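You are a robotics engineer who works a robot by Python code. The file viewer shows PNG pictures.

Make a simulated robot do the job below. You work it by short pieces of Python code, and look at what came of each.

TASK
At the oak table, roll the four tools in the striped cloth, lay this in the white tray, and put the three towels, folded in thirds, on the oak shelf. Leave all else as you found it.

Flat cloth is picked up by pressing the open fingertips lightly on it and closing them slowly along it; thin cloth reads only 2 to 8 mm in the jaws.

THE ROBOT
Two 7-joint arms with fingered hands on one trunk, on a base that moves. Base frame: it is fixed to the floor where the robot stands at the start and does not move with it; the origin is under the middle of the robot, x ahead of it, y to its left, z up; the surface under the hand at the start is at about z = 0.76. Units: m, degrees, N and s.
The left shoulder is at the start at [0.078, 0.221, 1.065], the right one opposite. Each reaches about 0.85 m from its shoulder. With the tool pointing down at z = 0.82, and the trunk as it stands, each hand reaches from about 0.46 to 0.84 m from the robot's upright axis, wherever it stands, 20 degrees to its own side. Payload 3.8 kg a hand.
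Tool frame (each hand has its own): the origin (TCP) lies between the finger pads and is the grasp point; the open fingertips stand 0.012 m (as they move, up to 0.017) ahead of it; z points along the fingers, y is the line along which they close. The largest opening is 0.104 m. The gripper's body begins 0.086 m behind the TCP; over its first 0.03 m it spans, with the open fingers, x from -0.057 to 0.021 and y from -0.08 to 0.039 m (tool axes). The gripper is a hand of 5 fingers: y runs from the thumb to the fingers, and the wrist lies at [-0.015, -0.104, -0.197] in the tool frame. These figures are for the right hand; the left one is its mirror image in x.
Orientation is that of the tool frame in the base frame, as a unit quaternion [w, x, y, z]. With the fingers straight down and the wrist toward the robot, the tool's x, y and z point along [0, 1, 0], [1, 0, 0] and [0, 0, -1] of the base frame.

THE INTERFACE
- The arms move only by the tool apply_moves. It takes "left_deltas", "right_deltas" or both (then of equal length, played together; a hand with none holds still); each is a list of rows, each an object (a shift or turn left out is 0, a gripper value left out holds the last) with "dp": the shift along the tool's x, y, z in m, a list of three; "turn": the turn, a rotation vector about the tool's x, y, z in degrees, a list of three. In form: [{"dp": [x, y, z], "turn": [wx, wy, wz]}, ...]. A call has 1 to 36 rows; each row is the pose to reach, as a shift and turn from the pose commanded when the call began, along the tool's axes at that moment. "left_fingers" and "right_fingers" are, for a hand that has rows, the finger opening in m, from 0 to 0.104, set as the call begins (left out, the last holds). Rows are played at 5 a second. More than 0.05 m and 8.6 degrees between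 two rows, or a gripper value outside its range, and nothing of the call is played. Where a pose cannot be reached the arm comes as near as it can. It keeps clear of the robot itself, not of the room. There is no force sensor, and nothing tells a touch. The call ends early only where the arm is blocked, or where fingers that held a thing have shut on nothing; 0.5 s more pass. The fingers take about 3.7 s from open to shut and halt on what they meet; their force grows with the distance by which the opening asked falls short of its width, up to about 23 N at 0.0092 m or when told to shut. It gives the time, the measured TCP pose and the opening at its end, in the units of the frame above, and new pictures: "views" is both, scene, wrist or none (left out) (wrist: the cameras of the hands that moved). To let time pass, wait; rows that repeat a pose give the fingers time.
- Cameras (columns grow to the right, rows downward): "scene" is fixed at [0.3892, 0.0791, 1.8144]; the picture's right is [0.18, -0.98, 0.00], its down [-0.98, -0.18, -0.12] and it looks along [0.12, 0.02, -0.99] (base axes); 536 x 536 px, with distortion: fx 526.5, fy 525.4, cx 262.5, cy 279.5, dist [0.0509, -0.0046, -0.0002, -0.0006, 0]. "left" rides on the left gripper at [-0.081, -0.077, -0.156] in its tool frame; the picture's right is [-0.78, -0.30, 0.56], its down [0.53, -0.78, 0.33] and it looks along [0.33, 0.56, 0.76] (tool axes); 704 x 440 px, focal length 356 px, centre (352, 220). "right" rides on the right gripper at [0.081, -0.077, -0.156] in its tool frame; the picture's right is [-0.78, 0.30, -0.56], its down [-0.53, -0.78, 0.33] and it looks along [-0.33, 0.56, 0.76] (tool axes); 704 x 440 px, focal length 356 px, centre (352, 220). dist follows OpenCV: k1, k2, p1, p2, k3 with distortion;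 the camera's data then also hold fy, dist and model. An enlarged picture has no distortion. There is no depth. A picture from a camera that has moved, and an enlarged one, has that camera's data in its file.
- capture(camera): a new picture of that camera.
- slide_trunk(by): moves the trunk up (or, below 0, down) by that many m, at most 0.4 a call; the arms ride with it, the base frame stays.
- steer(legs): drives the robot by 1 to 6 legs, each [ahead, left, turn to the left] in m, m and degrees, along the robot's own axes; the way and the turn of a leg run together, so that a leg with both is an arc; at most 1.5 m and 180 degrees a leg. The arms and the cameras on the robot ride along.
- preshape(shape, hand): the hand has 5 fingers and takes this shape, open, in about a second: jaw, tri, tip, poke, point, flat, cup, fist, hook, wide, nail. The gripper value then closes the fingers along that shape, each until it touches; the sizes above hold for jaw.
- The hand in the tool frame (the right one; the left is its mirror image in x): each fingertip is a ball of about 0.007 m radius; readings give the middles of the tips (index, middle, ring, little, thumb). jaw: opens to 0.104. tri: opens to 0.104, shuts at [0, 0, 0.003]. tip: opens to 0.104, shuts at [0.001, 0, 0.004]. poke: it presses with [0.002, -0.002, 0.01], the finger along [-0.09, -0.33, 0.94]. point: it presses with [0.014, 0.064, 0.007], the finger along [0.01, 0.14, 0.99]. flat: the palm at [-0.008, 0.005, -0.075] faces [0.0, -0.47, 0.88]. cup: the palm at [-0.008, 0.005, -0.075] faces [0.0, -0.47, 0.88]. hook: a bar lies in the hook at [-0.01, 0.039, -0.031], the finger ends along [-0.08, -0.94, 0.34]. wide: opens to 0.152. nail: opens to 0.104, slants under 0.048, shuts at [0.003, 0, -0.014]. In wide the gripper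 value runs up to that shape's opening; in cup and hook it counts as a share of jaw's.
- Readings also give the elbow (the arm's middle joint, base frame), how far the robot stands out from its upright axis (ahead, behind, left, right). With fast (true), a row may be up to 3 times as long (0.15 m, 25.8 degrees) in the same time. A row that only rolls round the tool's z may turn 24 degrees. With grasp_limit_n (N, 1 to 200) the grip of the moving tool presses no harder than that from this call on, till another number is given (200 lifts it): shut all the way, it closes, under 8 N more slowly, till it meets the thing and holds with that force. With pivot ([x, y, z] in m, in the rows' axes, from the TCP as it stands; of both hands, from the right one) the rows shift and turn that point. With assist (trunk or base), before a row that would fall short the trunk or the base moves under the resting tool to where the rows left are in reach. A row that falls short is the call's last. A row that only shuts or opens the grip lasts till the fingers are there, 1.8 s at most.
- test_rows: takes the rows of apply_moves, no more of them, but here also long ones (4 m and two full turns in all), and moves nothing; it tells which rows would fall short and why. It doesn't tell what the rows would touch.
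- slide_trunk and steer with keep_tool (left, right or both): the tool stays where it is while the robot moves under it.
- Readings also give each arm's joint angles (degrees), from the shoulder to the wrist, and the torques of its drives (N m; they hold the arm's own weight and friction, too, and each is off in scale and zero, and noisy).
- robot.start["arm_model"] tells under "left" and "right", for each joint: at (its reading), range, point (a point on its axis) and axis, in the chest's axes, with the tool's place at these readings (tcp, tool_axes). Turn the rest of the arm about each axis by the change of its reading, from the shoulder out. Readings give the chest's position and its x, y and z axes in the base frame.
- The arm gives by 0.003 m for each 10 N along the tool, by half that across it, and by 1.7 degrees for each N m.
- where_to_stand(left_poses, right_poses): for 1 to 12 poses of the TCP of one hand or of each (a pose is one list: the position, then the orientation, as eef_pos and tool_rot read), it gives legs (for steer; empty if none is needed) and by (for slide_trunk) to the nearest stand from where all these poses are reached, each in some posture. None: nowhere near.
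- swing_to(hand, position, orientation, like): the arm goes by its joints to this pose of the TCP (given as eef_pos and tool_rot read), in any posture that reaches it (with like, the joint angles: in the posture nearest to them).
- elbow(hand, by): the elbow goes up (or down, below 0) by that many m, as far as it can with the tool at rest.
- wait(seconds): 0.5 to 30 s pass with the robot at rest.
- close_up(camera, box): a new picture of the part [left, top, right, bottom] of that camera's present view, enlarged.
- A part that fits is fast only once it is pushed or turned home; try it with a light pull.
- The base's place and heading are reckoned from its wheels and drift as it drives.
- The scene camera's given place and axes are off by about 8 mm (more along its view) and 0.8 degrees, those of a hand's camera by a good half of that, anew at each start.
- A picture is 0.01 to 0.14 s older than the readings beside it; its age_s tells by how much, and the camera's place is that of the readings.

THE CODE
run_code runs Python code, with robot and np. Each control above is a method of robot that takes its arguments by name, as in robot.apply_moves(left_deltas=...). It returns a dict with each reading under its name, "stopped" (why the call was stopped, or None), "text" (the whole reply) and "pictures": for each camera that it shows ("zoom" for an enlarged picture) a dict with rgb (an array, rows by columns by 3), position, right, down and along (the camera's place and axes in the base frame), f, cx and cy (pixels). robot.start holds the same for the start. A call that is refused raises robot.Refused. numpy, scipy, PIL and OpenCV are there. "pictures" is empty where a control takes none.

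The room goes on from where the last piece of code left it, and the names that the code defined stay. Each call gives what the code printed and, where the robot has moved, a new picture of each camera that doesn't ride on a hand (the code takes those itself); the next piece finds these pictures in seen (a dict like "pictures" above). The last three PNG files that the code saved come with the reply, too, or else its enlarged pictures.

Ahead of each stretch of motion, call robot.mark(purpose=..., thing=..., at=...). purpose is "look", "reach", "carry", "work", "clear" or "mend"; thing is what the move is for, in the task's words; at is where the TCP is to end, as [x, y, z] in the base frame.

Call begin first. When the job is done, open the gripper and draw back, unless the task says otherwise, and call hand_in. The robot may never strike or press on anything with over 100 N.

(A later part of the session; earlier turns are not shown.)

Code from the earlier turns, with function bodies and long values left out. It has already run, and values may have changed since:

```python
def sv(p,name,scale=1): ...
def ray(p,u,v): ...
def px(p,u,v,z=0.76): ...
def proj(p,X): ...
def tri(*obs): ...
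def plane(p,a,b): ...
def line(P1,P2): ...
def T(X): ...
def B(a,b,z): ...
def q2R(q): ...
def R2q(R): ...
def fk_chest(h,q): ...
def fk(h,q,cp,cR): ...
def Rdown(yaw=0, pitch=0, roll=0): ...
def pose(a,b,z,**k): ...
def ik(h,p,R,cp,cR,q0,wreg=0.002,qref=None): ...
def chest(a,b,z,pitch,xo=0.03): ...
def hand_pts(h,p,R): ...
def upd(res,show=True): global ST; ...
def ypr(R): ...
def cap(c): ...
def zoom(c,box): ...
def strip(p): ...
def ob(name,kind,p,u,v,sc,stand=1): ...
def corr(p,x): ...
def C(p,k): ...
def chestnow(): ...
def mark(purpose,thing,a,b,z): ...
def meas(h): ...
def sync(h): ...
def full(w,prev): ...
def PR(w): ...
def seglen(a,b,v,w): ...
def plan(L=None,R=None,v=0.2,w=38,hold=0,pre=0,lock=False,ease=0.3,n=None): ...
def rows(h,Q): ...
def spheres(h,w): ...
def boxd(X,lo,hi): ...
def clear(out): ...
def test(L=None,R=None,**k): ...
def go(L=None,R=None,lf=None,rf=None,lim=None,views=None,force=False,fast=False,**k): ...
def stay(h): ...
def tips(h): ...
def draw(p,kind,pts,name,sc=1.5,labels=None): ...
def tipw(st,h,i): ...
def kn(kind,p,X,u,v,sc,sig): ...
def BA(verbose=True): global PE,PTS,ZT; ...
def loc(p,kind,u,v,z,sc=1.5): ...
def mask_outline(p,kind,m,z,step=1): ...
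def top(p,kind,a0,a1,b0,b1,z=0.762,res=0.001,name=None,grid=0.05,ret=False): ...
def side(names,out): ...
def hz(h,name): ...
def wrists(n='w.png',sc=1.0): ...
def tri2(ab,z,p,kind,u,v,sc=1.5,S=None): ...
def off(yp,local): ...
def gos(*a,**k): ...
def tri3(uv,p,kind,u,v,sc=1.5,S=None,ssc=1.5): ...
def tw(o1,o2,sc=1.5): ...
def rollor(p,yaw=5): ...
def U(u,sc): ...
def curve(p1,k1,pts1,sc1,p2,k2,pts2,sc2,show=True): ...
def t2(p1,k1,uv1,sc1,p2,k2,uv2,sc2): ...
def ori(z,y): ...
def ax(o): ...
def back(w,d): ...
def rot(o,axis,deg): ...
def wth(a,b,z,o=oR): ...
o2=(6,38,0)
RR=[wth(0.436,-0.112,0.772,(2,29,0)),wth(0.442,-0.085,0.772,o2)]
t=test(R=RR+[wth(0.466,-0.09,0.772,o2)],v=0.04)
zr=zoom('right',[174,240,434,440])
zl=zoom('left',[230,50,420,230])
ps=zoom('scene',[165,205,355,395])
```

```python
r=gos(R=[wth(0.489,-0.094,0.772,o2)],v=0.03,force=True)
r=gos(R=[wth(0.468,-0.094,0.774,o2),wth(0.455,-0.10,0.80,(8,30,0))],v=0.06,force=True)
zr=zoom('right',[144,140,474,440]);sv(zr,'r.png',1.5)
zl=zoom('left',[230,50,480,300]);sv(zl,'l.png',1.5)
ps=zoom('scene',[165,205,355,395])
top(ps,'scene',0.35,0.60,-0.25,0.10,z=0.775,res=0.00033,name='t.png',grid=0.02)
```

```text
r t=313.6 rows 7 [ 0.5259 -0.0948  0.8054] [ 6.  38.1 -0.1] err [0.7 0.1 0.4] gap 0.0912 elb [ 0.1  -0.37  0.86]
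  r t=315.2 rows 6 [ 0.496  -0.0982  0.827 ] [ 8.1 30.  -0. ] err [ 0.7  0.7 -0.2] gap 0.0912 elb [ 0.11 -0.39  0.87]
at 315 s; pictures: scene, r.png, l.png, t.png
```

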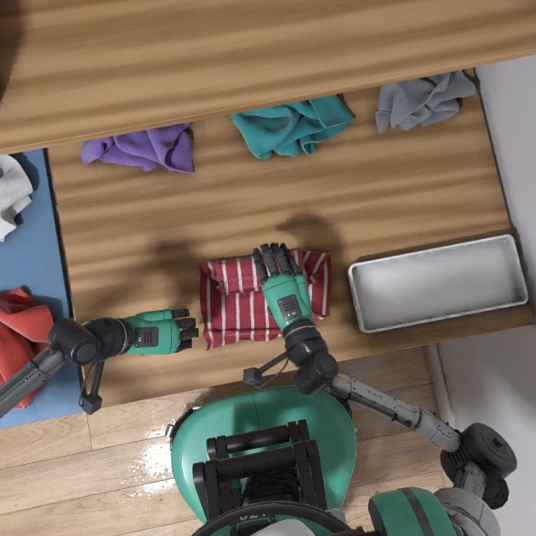

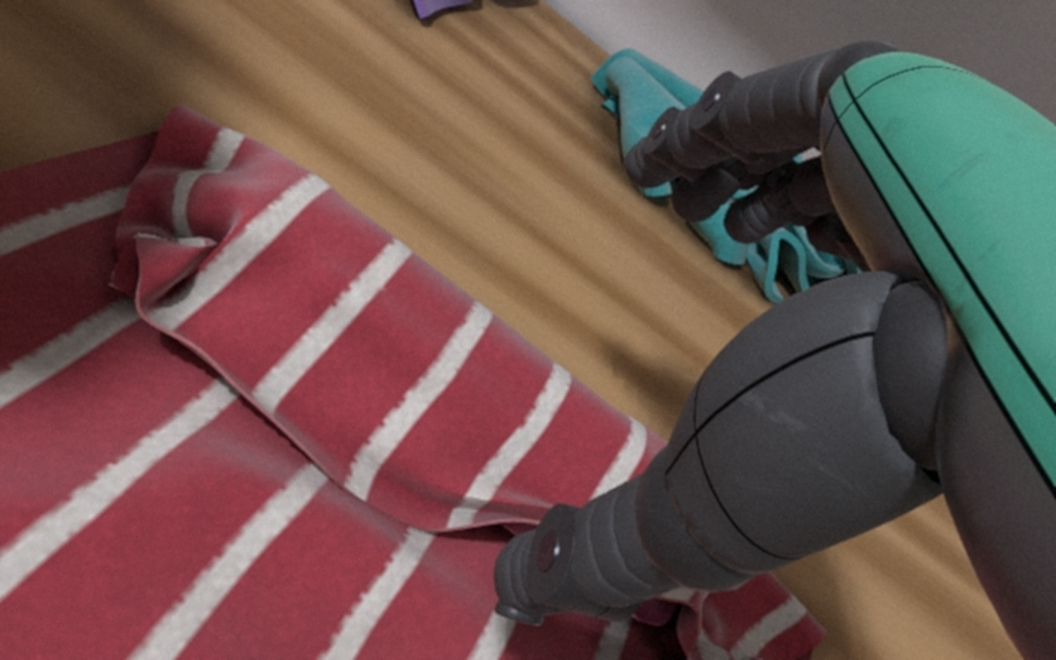

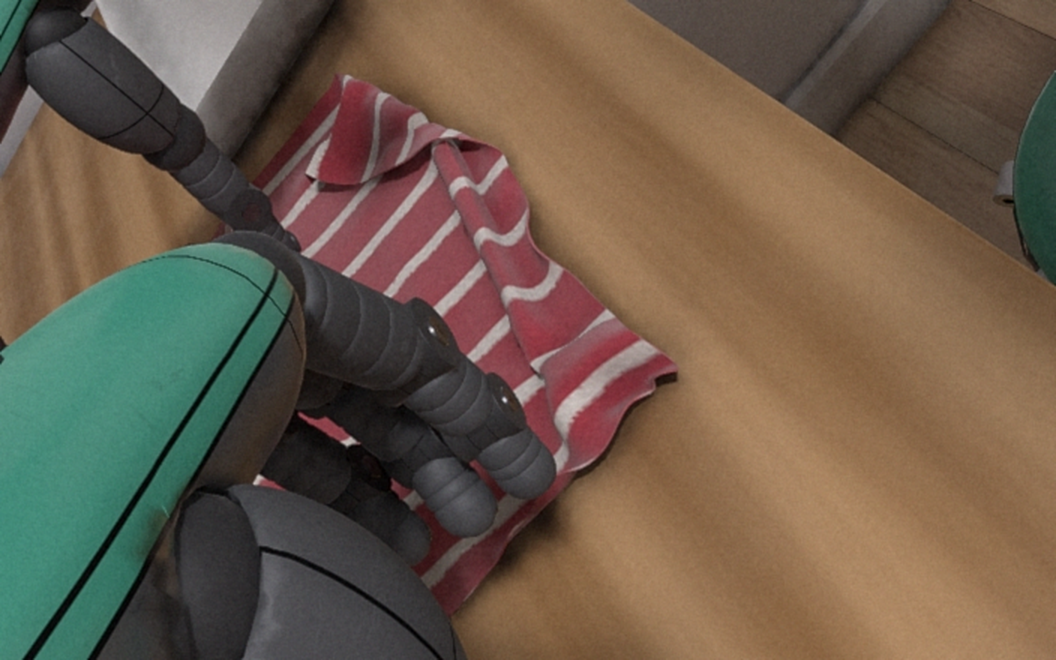

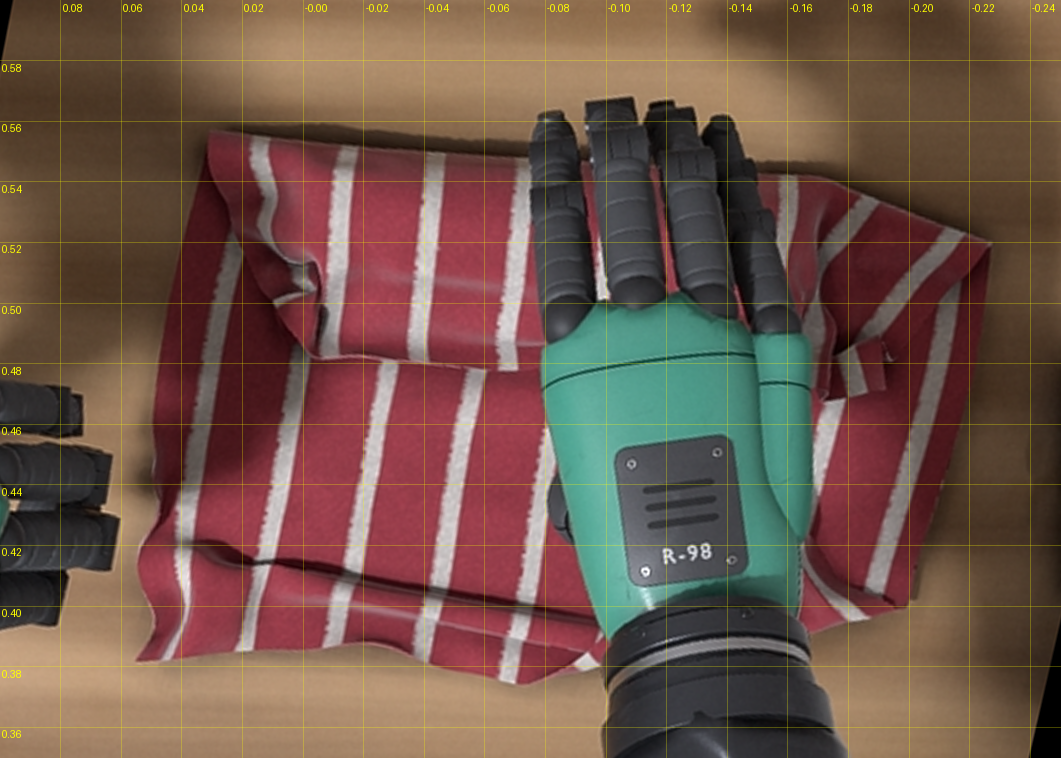

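```python
mark('work','near flap of the striped cloth',0.36,-0.165,0.776)
RR=[(0.485,-0.15,0.835,48,14,-14),(0.468,-0.172,0.812,88,2,-25)]
t=test(R=RR+[(0.458,-0.168,0.776,88,2,-25),(0.36,-0.168,0.776,88,2,-22)])
if 'every row' in t['text']:
    r=gos(R=RR,rf=0.022,force=True)
zr=zoom('right',[144,100,474,400]);sv(zr,'r.png',1.5)
ps=zoom('scene',[165,205,355,395])
top(ps,'scene',0.35,0.60,-0.25,0.10,z=0.77,res=0.00033,name='t.png',grid=0.02)
```

```text
19 rows {'shelf': 0.224, 'wall': 0.28, 'hands': 0.086}
every row is in reach
right fingertips at the last pose, as now bent (base frame): [[0.375, 0.021, 0.772], [0.39, 0.027, 0.778], [0.404, 0.032, 0.787], [0.411, 0.034, 0.81], [0.416, -0.076, 0.772]]
  r t=318.2 rows 13 [ 0.4687 -0.172   0.8121] [ 88.1   2.2 -25.1] err [ 0.7 -0.   0.1] gap 0.0208 elb [ 0.14 -0.49  1.02]
at 318 s; pictures: scene, r.png, t.png
```

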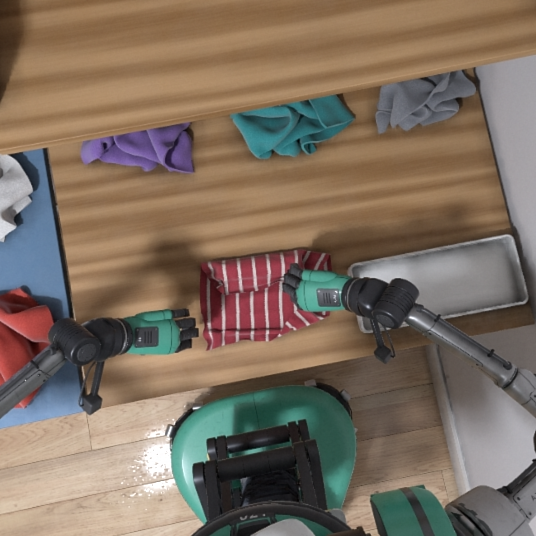

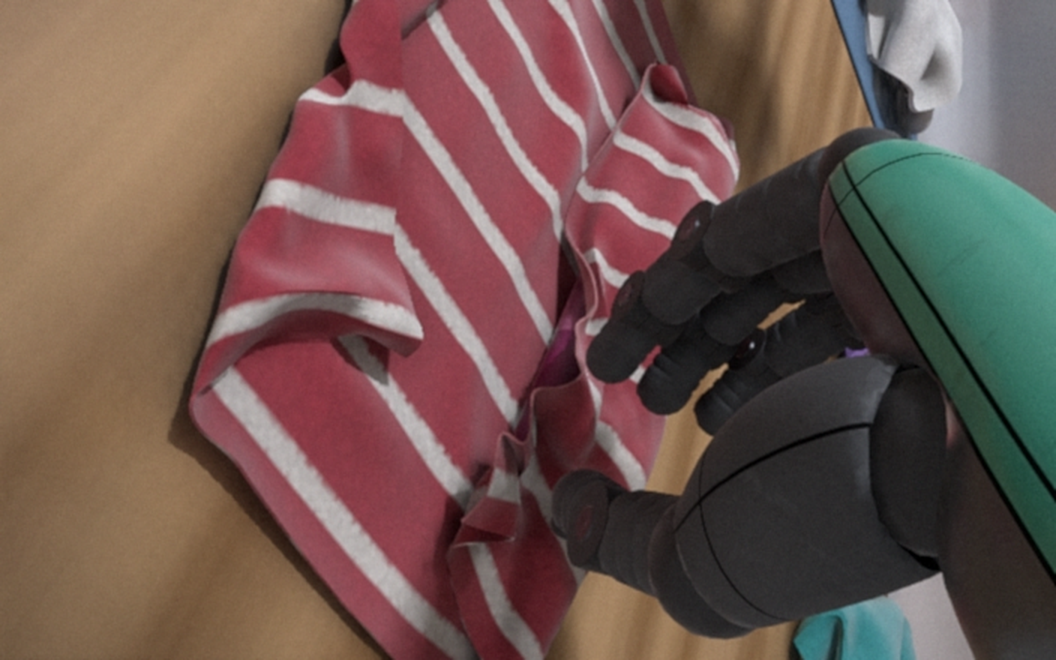

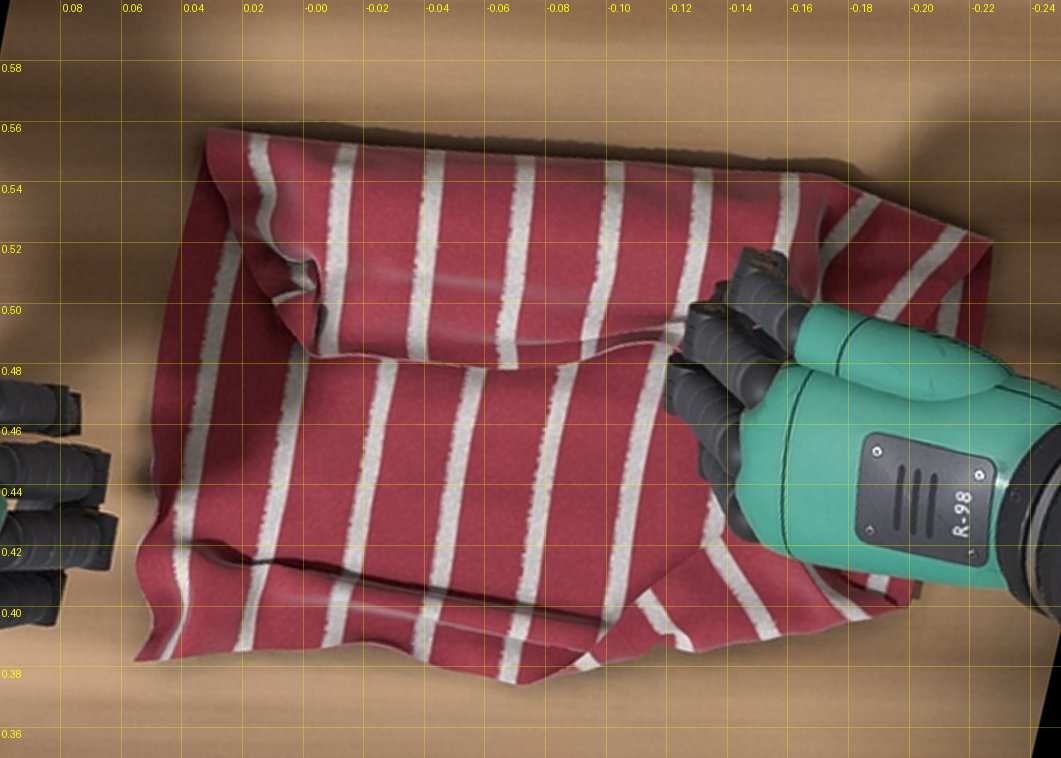

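```python
RR=[(0.458,-0.168,0.785,88,2,-33),(0.452,-0.168,0.7762,88,2,-33),(0.42,-0.169,0.776,88,2,-28),(0.372,-0.172,0.7755,88,2,-20)]
t=test(R=RR,v=0.07)
if 'every row' in t['text']:
    r=gos(R=RR,v=0.07,force=True)
print(tips('right').round(4))
zr=zoom('right',[144,100,474,400]);sv(zr,'r.png',1.5)
zl=zoom('left',[230,20,480,270]);sv(zl,'l.png',1.5)
ps=zoom('scene',[165,205,355,395])
top(ps,'scene',0.31,0.60,-0.25,0.10,z=0.77,res=0.00033,name='t.png',grid=0.02)
```

```text
11 rows {'shelf': 0.275, 'wall': 0.279, 'hands': 0.122}
every row is in reach
right fingertips at the last pose, as now bent (base frame): [[0.399, -0.01, 0.77], [0.414, -0.005, 0.776], [0.428, 0.001, 0.785], [0.437, 0.006, 0.802], [0.417, -0.043, 0.772]]
  r t=320.8 rows 11 [ 0.3722 -0.1723  0.7756] [ 88.   2. -20.] err [ 0.2 -0.3  0.1] gap 0.0208 elb [ 0.1  -0.51  1.06]
[[ 0.3686 -0.1542  0.7706]
 [ 0.3838 -0.1544  0.7763]
 [ 0.3992 -0.1543  0.784 ]
 [ 0.4095 -0.1527  0.8024]
 [ 0.3724 -0.1915  0.7725]]
at 321 s; pictures: scene, r.png, l.png, t.png
```

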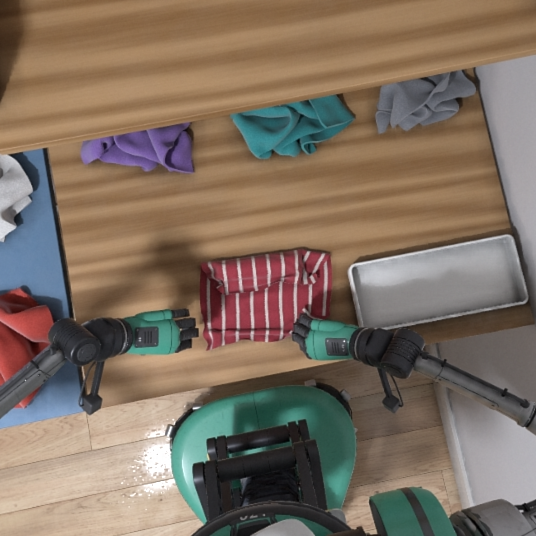

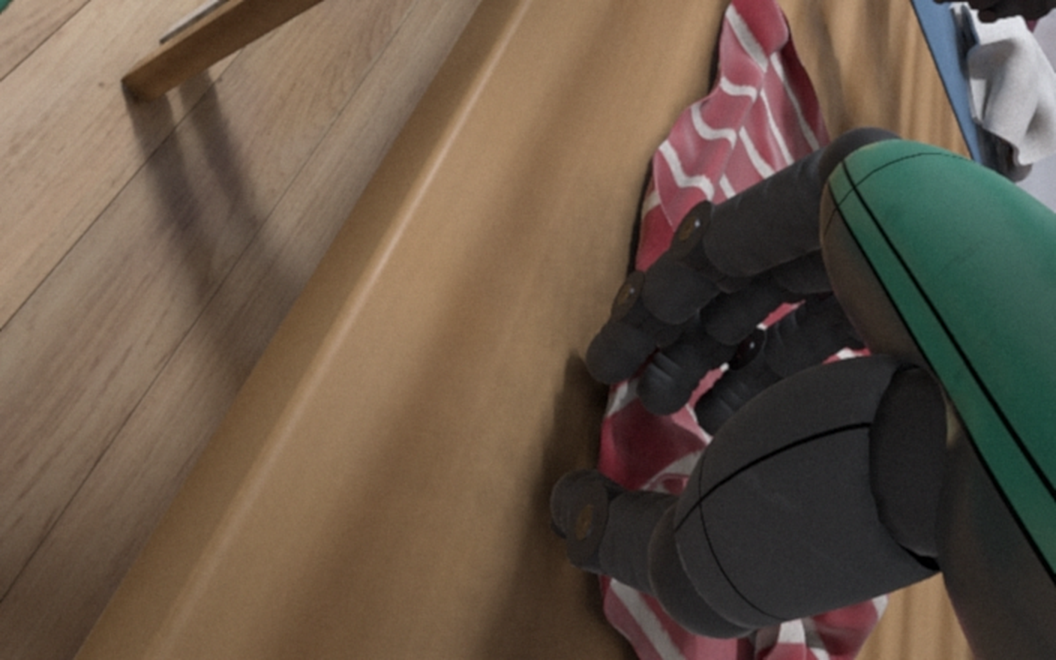

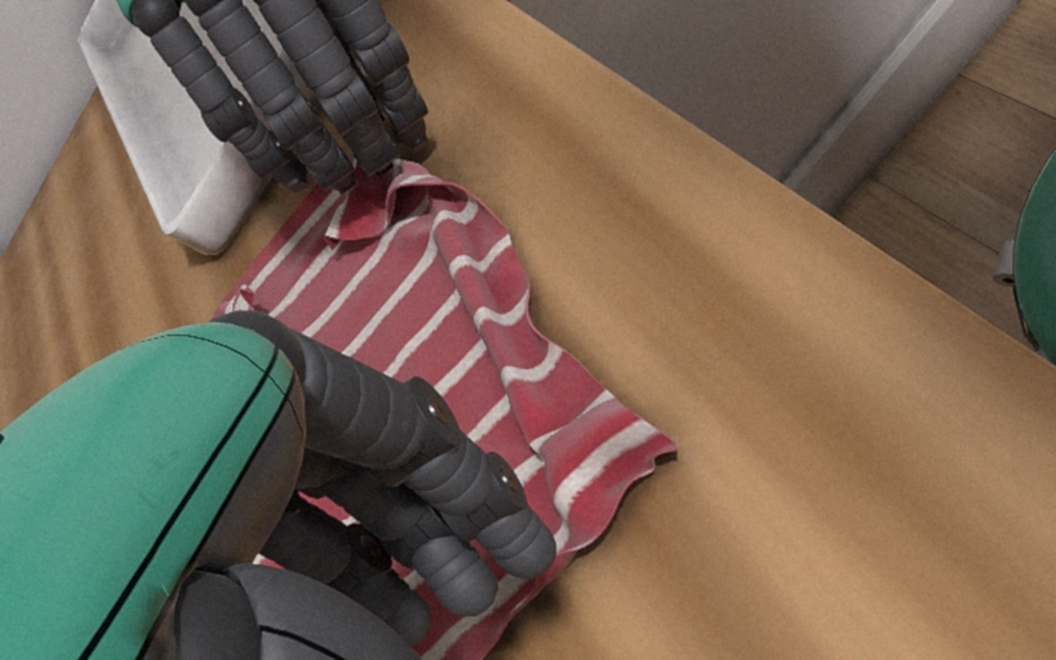

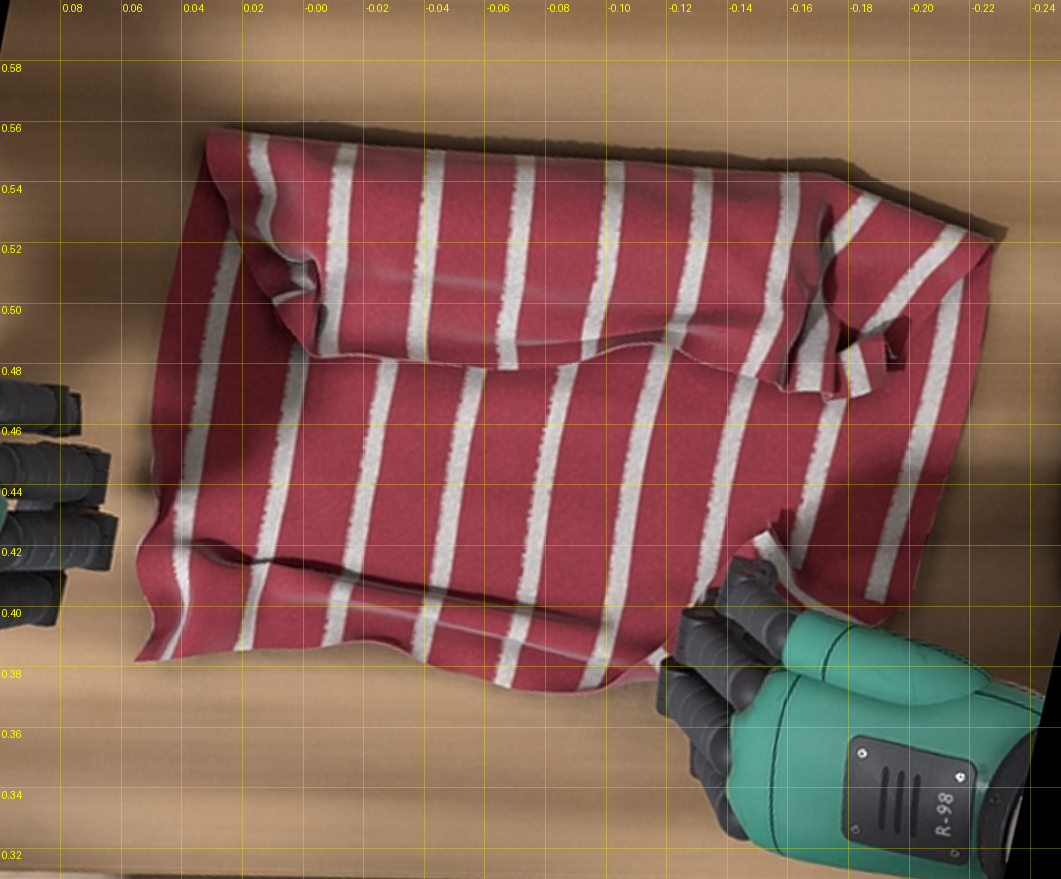

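```python
LL=[(0.405,0.05,0.81,-93,0,2),(0.397,0.026,0.79,-88,-0.3,0),(0.397,0.025,0.7735,-88,-0.3,0)]
RR=[(0.37,-0.168,0.795,91,1,-13),(0.388,-0.158,0.792,97,-0.3,0),(0.389,-0.157,0.768,97,-0.3,0)]
t=test(L=LL,R=RR,lock=True,v=0.1)
if 'every row' in t['text']:
    r=gos(L=LL,R=RR,lock=True,v=0.1,lf=0.046,rf=0.046,force=True)
zl=zoom('left',[230,180,500,400]);zr=zoom('right',[204,180,474,400])
sv(zl,'l.png',1.2);sv(zr,'r.png',1.2)
```

```text
8 rows {'shelf': 0.219, 'wall': 0.279, 'hands': 0.026}
every row is in reach
left fingertips at the last pose, as now bent (base frame): [[0.368, 0.137, 0.769], [0.383, 0.144, 0.769], [0.399, 0.15, 0.773], [0.414, 0.154, 0.785], [0.349, 0.195, 0.771]]
right fingertips at the last pose, as now bent (base frame): [[0.406, 0.007, 0.764], [0.421, 0.015, 0.764], [0.436, 0.024, 0.767], [0.448, 0.033, 0.78], [0.429, -0.022, 0.765]]
  l t=322.9 rows 8 [0.3977 0.0239 0.775 ] [-87.9   0.    0.2] err [ 0.7 -1.1  1.5] gap 0.0448 elb [0.3  0.39 1.14]
  r t=322.9 rows 8 [ 0.3893 -0.1568  0.7708] [97.  -0.4  0.1] err [0.3 0.2 2.8] gap 0.046 elb [ 0.17 -0.47  1.  ]
at 323 s; pictures: scene, l.png, r.png
```

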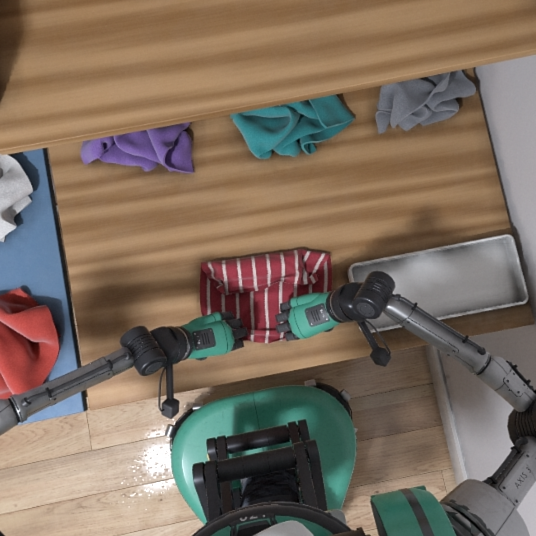

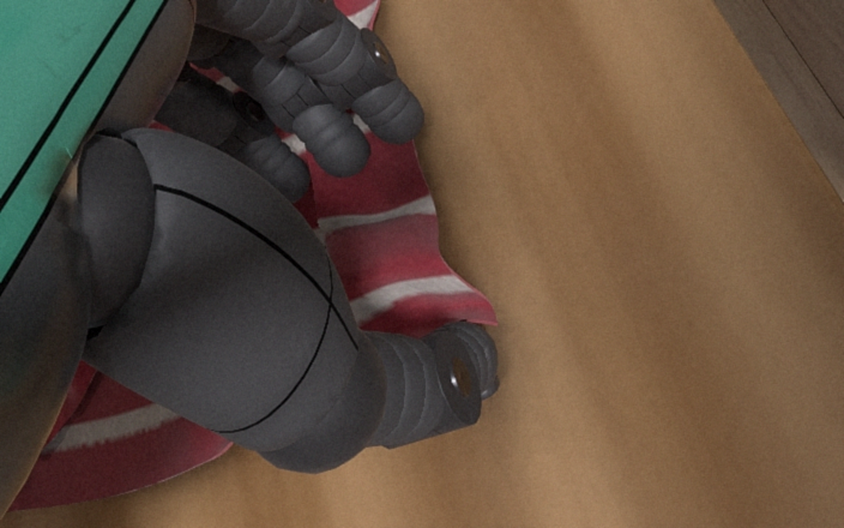

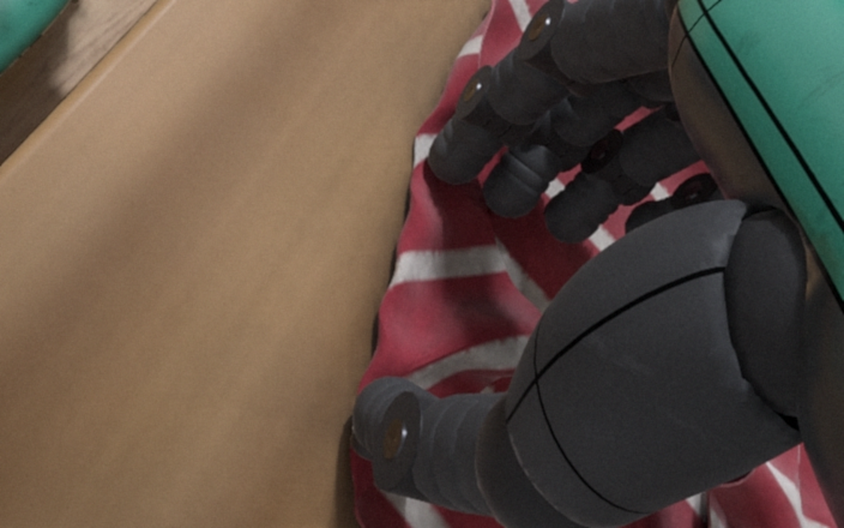

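```python
r=gos(L=[(0.399,0.012,0.7728,-88,-0.3,0)],R=[(0.389,-0.146,0.768,97,-0.3,0)],lf=0.0,rf=0.0,lim=15,n=9,ease=0,hold=1,lock=True,force=True)
zl=zoom('left',[230,180,500,400]);zr=zoom('right',[204,180,474,400])
sv(zl,'l.png',1.2);sv(zr,'r.png',1.2)
ps=zoom('scene',[165,205,355,395])
top(ps,'scene',0.33,0.60,-0.25,0.10,z=0.77,res=0.00033,name='t.png',grid=0.02)
```

```text
l t=325.4 rows 10 [0.3984 0.0112 0.7758] [-88.   -0.3   0.1] err [-0.6 -0.8  3. ] gap 0.0 elb [0.31 0.38 1.14]
  r t=325.4 rows 10 [ 0.3894 -0.1453  0.7719] [97.  -0.4 -0.1] err [0.4 0.7 3.9] gap 0.0 elb [ 0.17 -0.46  0.99]
at 326 s; pictures: scene, l.png, r.png, t.png
```

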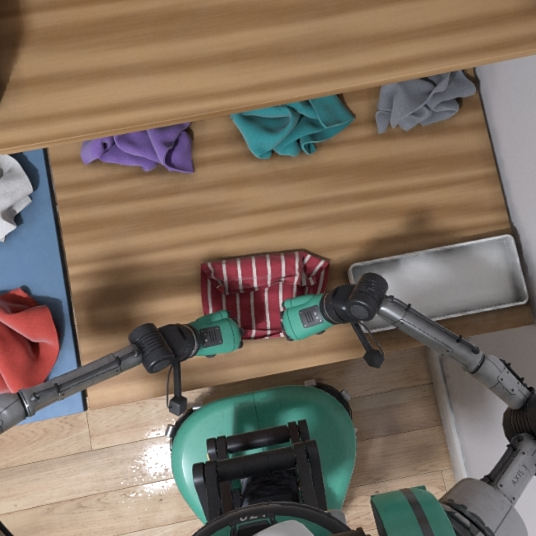

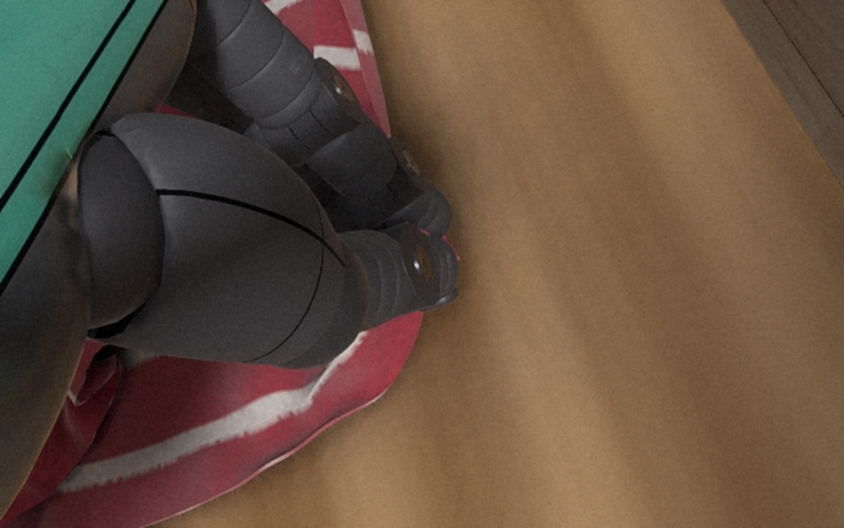

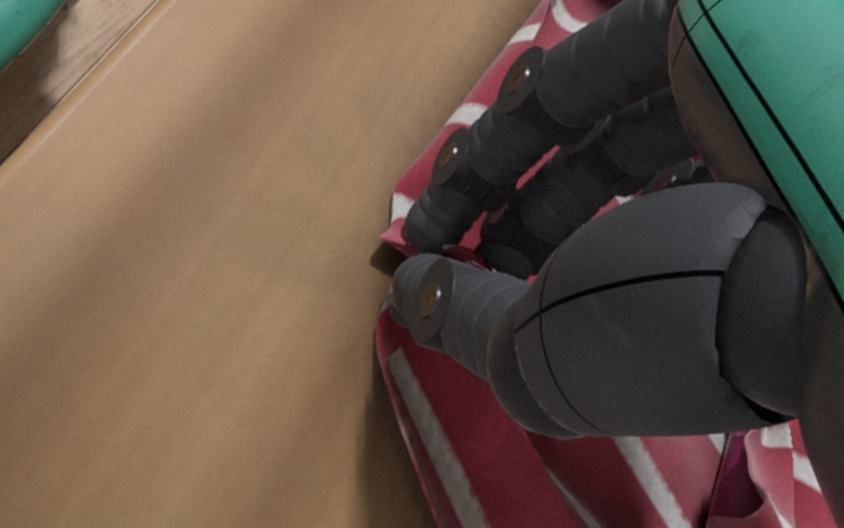

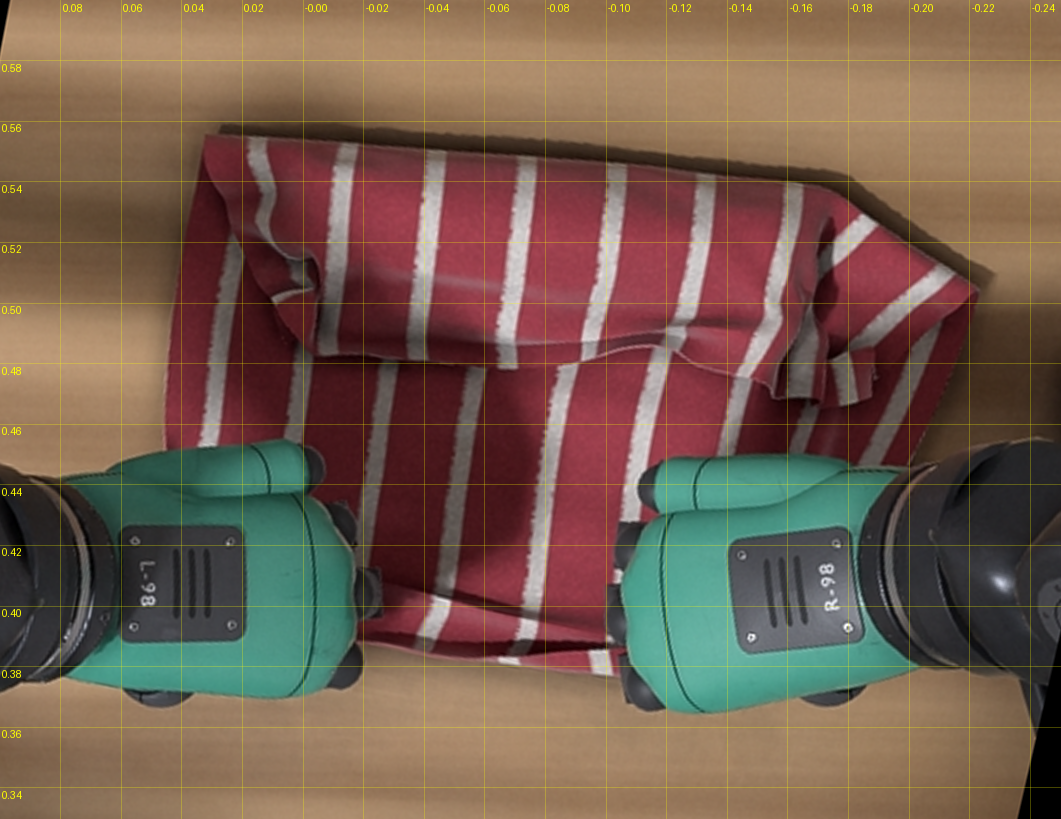

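```python
LL=[(0.409,0.010,0.822,-89,0,0),(0.4475,0.006,0.861,-90,0,-3),(0.499,0.003,0.875,-91,0,-8),(0.548,0.0,0.865,-92,0,-13),(0.586,-0.003,0.835,-93,0,-17)]
RR=[(0.407,-0.148,0.81,96,0,0),(0.44,-0.152,0.844,94,0,3),(0.484,-0.156,0.856,92,0,8),(0.525,-0.159,0.846,90,0,13),(0.557,-0.162,0.823,88,0,17)]
t=test(L=LL+[(0.603,-0.005,0.789,-93,0,-19)],R=RR+[(0.574,-0.163,0.785,87,0,19)],lock=True,v=0.1)
if 'every row' in t['text']:
    r=gos(L=LL,R=RR,lock=True,v=0.1,force=True)
pl=cap('left');pr=cap('right');sv(pl,'l.png',1.5);sv(pr,'r.png',1.5)
ps=zoom('scene',[165,195,355,385])
top(ps,'scene',0.42,0.66,-0.25,0.10,z=0.78,res=0.00033,name='t.png',grid=0.02)
```

```text
17 rows {'shelf': 0.02, 'wall': 0.188, 'hands': 0.004}
left hand would fall short: row 15, 16, 17 (row 15: the arm is stretched; short by 0.02 m and 1.0 degrees; the last pose is in reach with the trunk moved by -0.15 m; with assist the robot looks for a place from which the rows are in reach)
left fingertips at the last pose, as now bent (base frame): [[0.557, 0.212, 0.788], [0.574, 0.213, 0.781], [0.589, 0.223, 0.78], [0.607, 0.227, 0.786], [0.562, 0.221, 0.784]]
right fingertips at the last pose, as now bent (base frame): [[0.585, 0.063, 0.784], [0.602, 0.06, 0.777], [0.62, 0.064, 0.776], [0.636, 0.071, 0.782], [0.592, 0.051, 0.784]]
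at 326 s; pictures: scene, l.png, r.png, t.png
```

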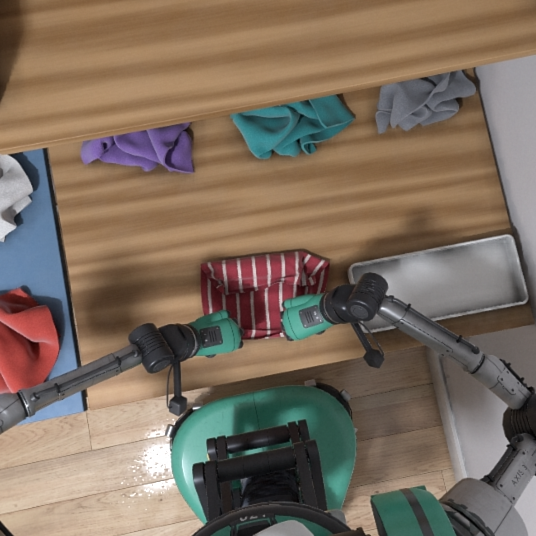

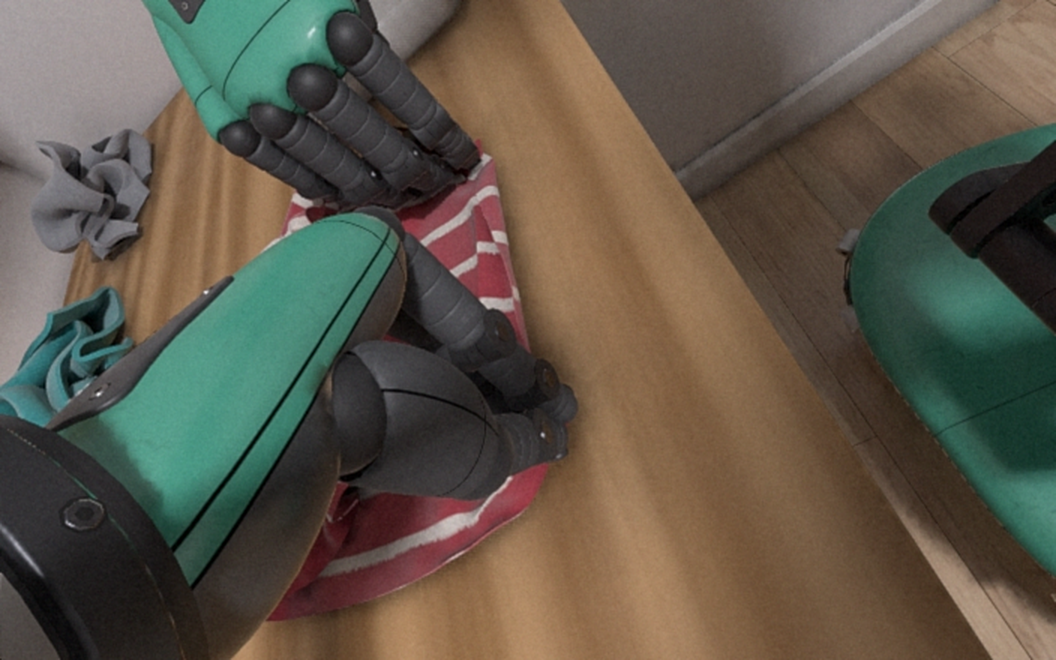

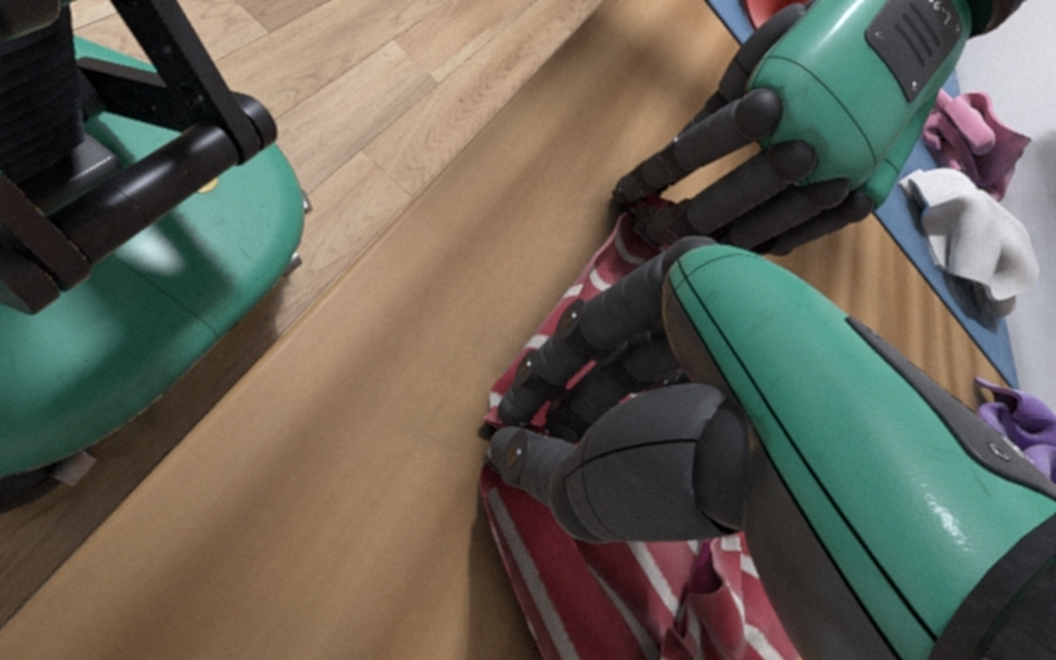

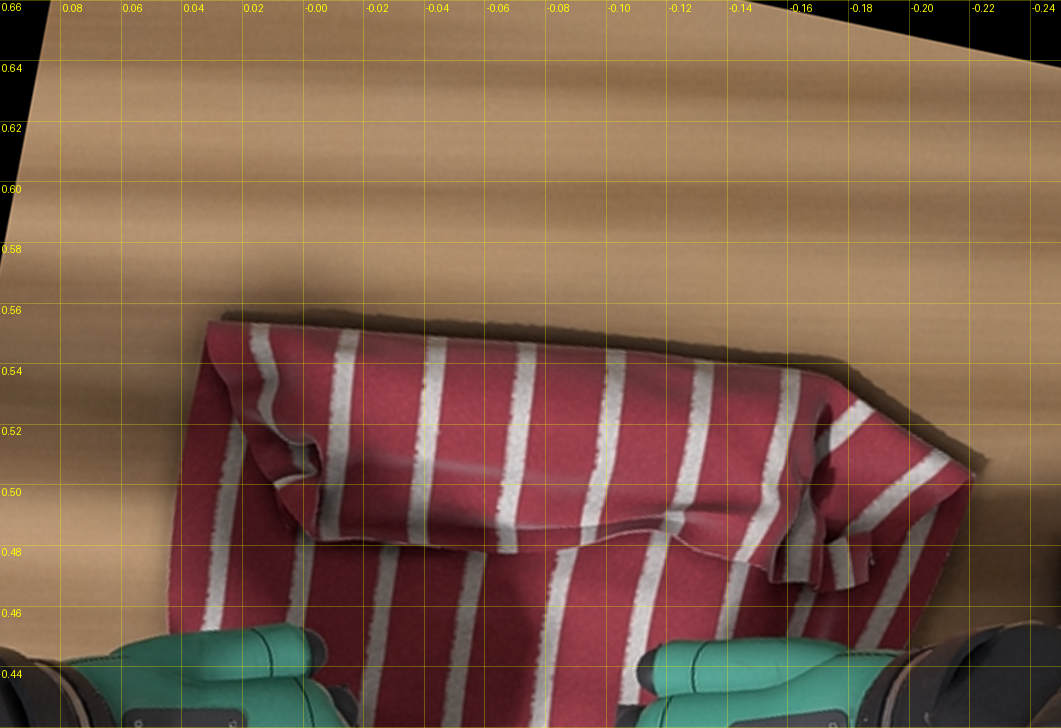

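```python
LL=[(0.409,0.010,0.822,-89,0,0),(0.4475,0.006,0.861,-90,0,-1),(0.499,0.003,0.875,-90,0,-4),(0.548,0.0,0.865,-90,0,-7),(0.586,-0.003,0.835,-90,0,-8)]
RR=[(0.407,-0.148,0.81,96,0,0),(0.44,-0.152,0.844,94,0,2),(0.482,-0.156,0.856,92,0,6),(0.523,-0.159,0.846,90,0,10),(0.555,-0.162,0.823,88,0,12)]
t=test(L=LL+[(0.612,-0.005,0.785,-90,0,-6)],R=RR+[(0.58,-0.163,0.783,87,0,12)],lock=True,v=0.1)
if 'every row' in t['text']:
    r=gos(L=LL,R=RR,lock=True,v=0.1,force=True)
pl=cap('left');pr=cap('right');sv(pl,'l.png',1.5);sv(pr,'r.png',1.5)
ps=zoom('scene',[165,195,355,385])
top(ps,'scene',0.42,0.66,-0.25,0.10,z=0.78,res=0.00033,name='t.png',grid=0.02)
```

```text
18 rows {'shelf': 0.04, 'wall': 0.227, 'hands': 0.004}
every row is in reach
left fingertips at the last pose, as now bent (base frame): [[0.566, 0.215, 0.783], [0.584, 0.217, 0.78], [0.598, 0.228, 0.782], [0.614, 0.232, 0.792], [0.571, 0.225, 0.781]]
right fingertips at the last pose, as now bent (base frame): [[0.591, 0.065, 0.781], [0.609, 0.063, 0.776], [0.626, 0.066, 0.777], [0.642, 0.074, 0.786], [0.598, 0.053, 0.782]]
  l t=330.0 rows 15 [ 0.5863 -0.0029  0.8345] [-90.1   0.   -7.9] err [ 0.3  0.1 -0.5] gap 0.0 elb [0.35 0.27 1.1 ]
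  r t=330.0 rows 15 [ 0.5559 -0.1627  0.8226] [88.1 -0.1 12.1] err [ 0.9 -0.7 -0.4] gap 0.0 elb [ 0.29 -0.36  1.  ]
at 330 s; pictures: scene, l.png, r.png, t.png
```

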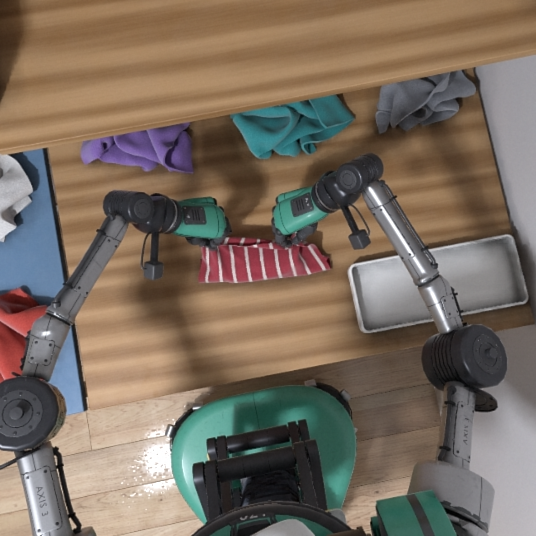

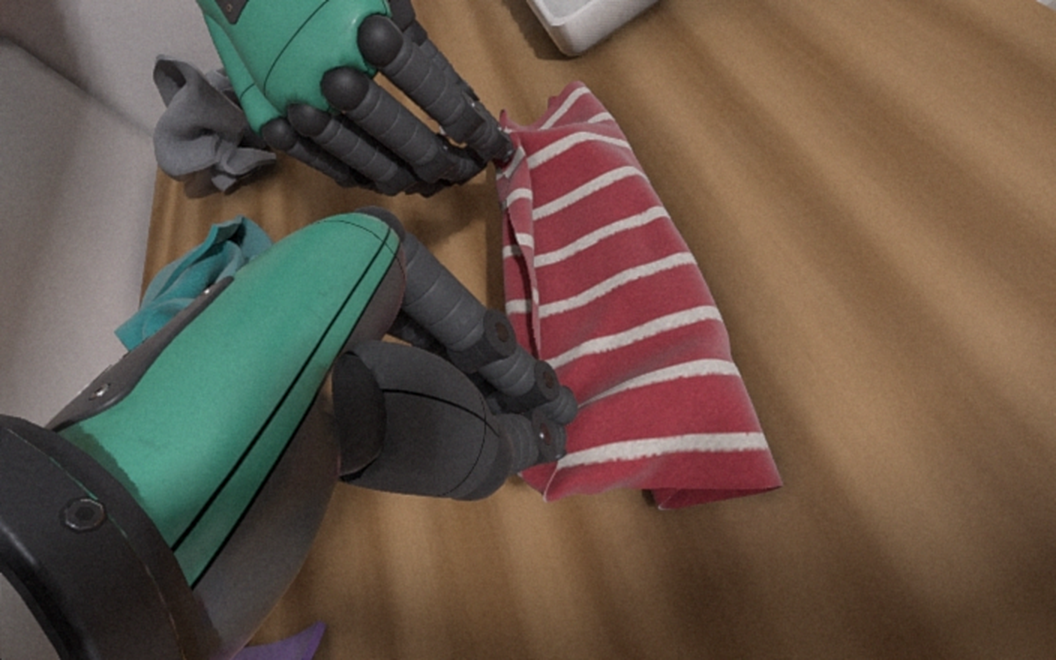

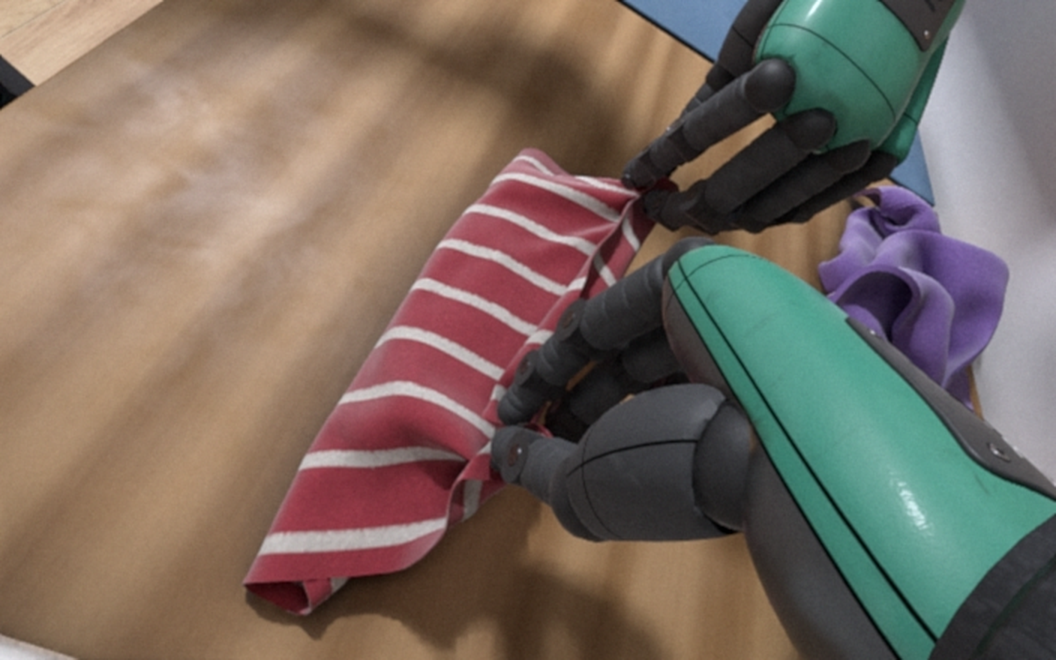

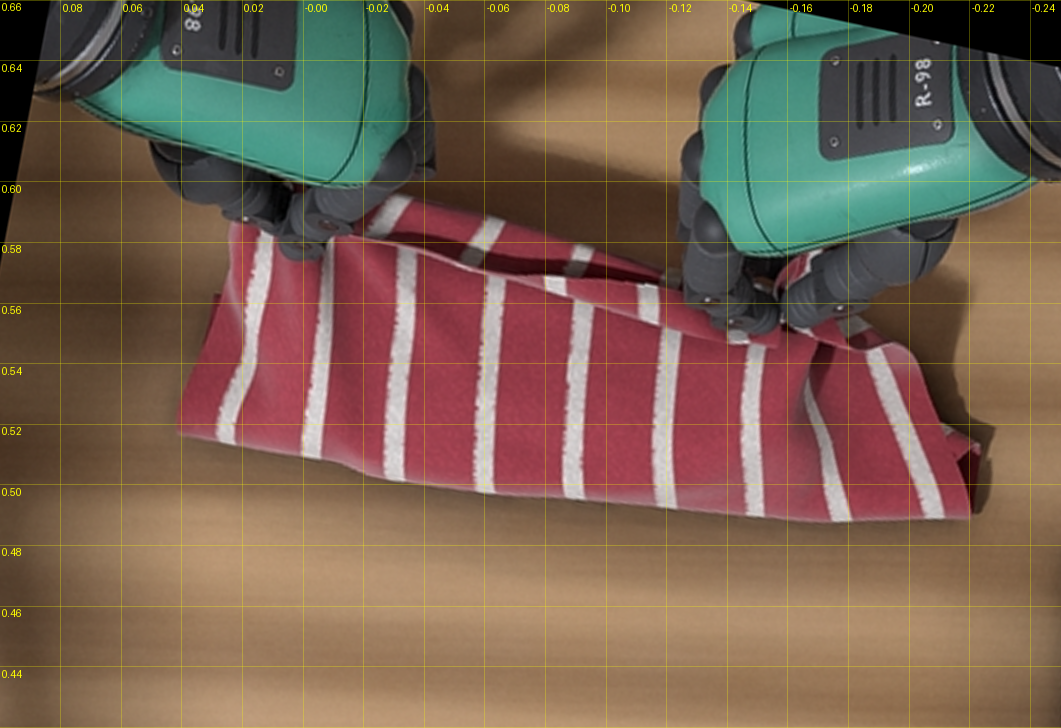

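```python
LL=[(0.599,-0.004,0.81,-90,0,-7),(0.606,-0.005,0.784,-90,0,-6)]
RR=[(0.569,-0.163,0.802,88,0,11),(0.577,-0.164,0.781,87,0,10)]
r=gos(L=LL,R=RR,lock=True,v=0.06,force=True)
zl=zoom('left',[260,40,600,400]);zr=zoom('right',[104,60,474,420])
sv(zl,'l.png',1.5);sv(zr,'r.png',1.5)
ps=zoom('scene',[165,195,355,385])
top(ps,'scene',0.46,0.66,-0.25,0.10,z=0.775,res=0.00033,name='t.png',grid=0.02)
```

```text
l t=331.8 rows 7 [ 0.6063 -0.0051  0.783 ] [-90.    0.1  -6.2] err [ 0.3 -0.1 -1. ] gap 0.0 elb [0.35 0.23 1.06]
  r t=331.8 rows 7 [ 0.5781 -0.1637  0.7804] [87.3  0.1  9.9] err [ 1.1  0.3 -0.6] gap 0.0 elb [ 0.3  -0.34  0.99]
at 332 s; pictures: scene, l.png, r.png, t.png
```

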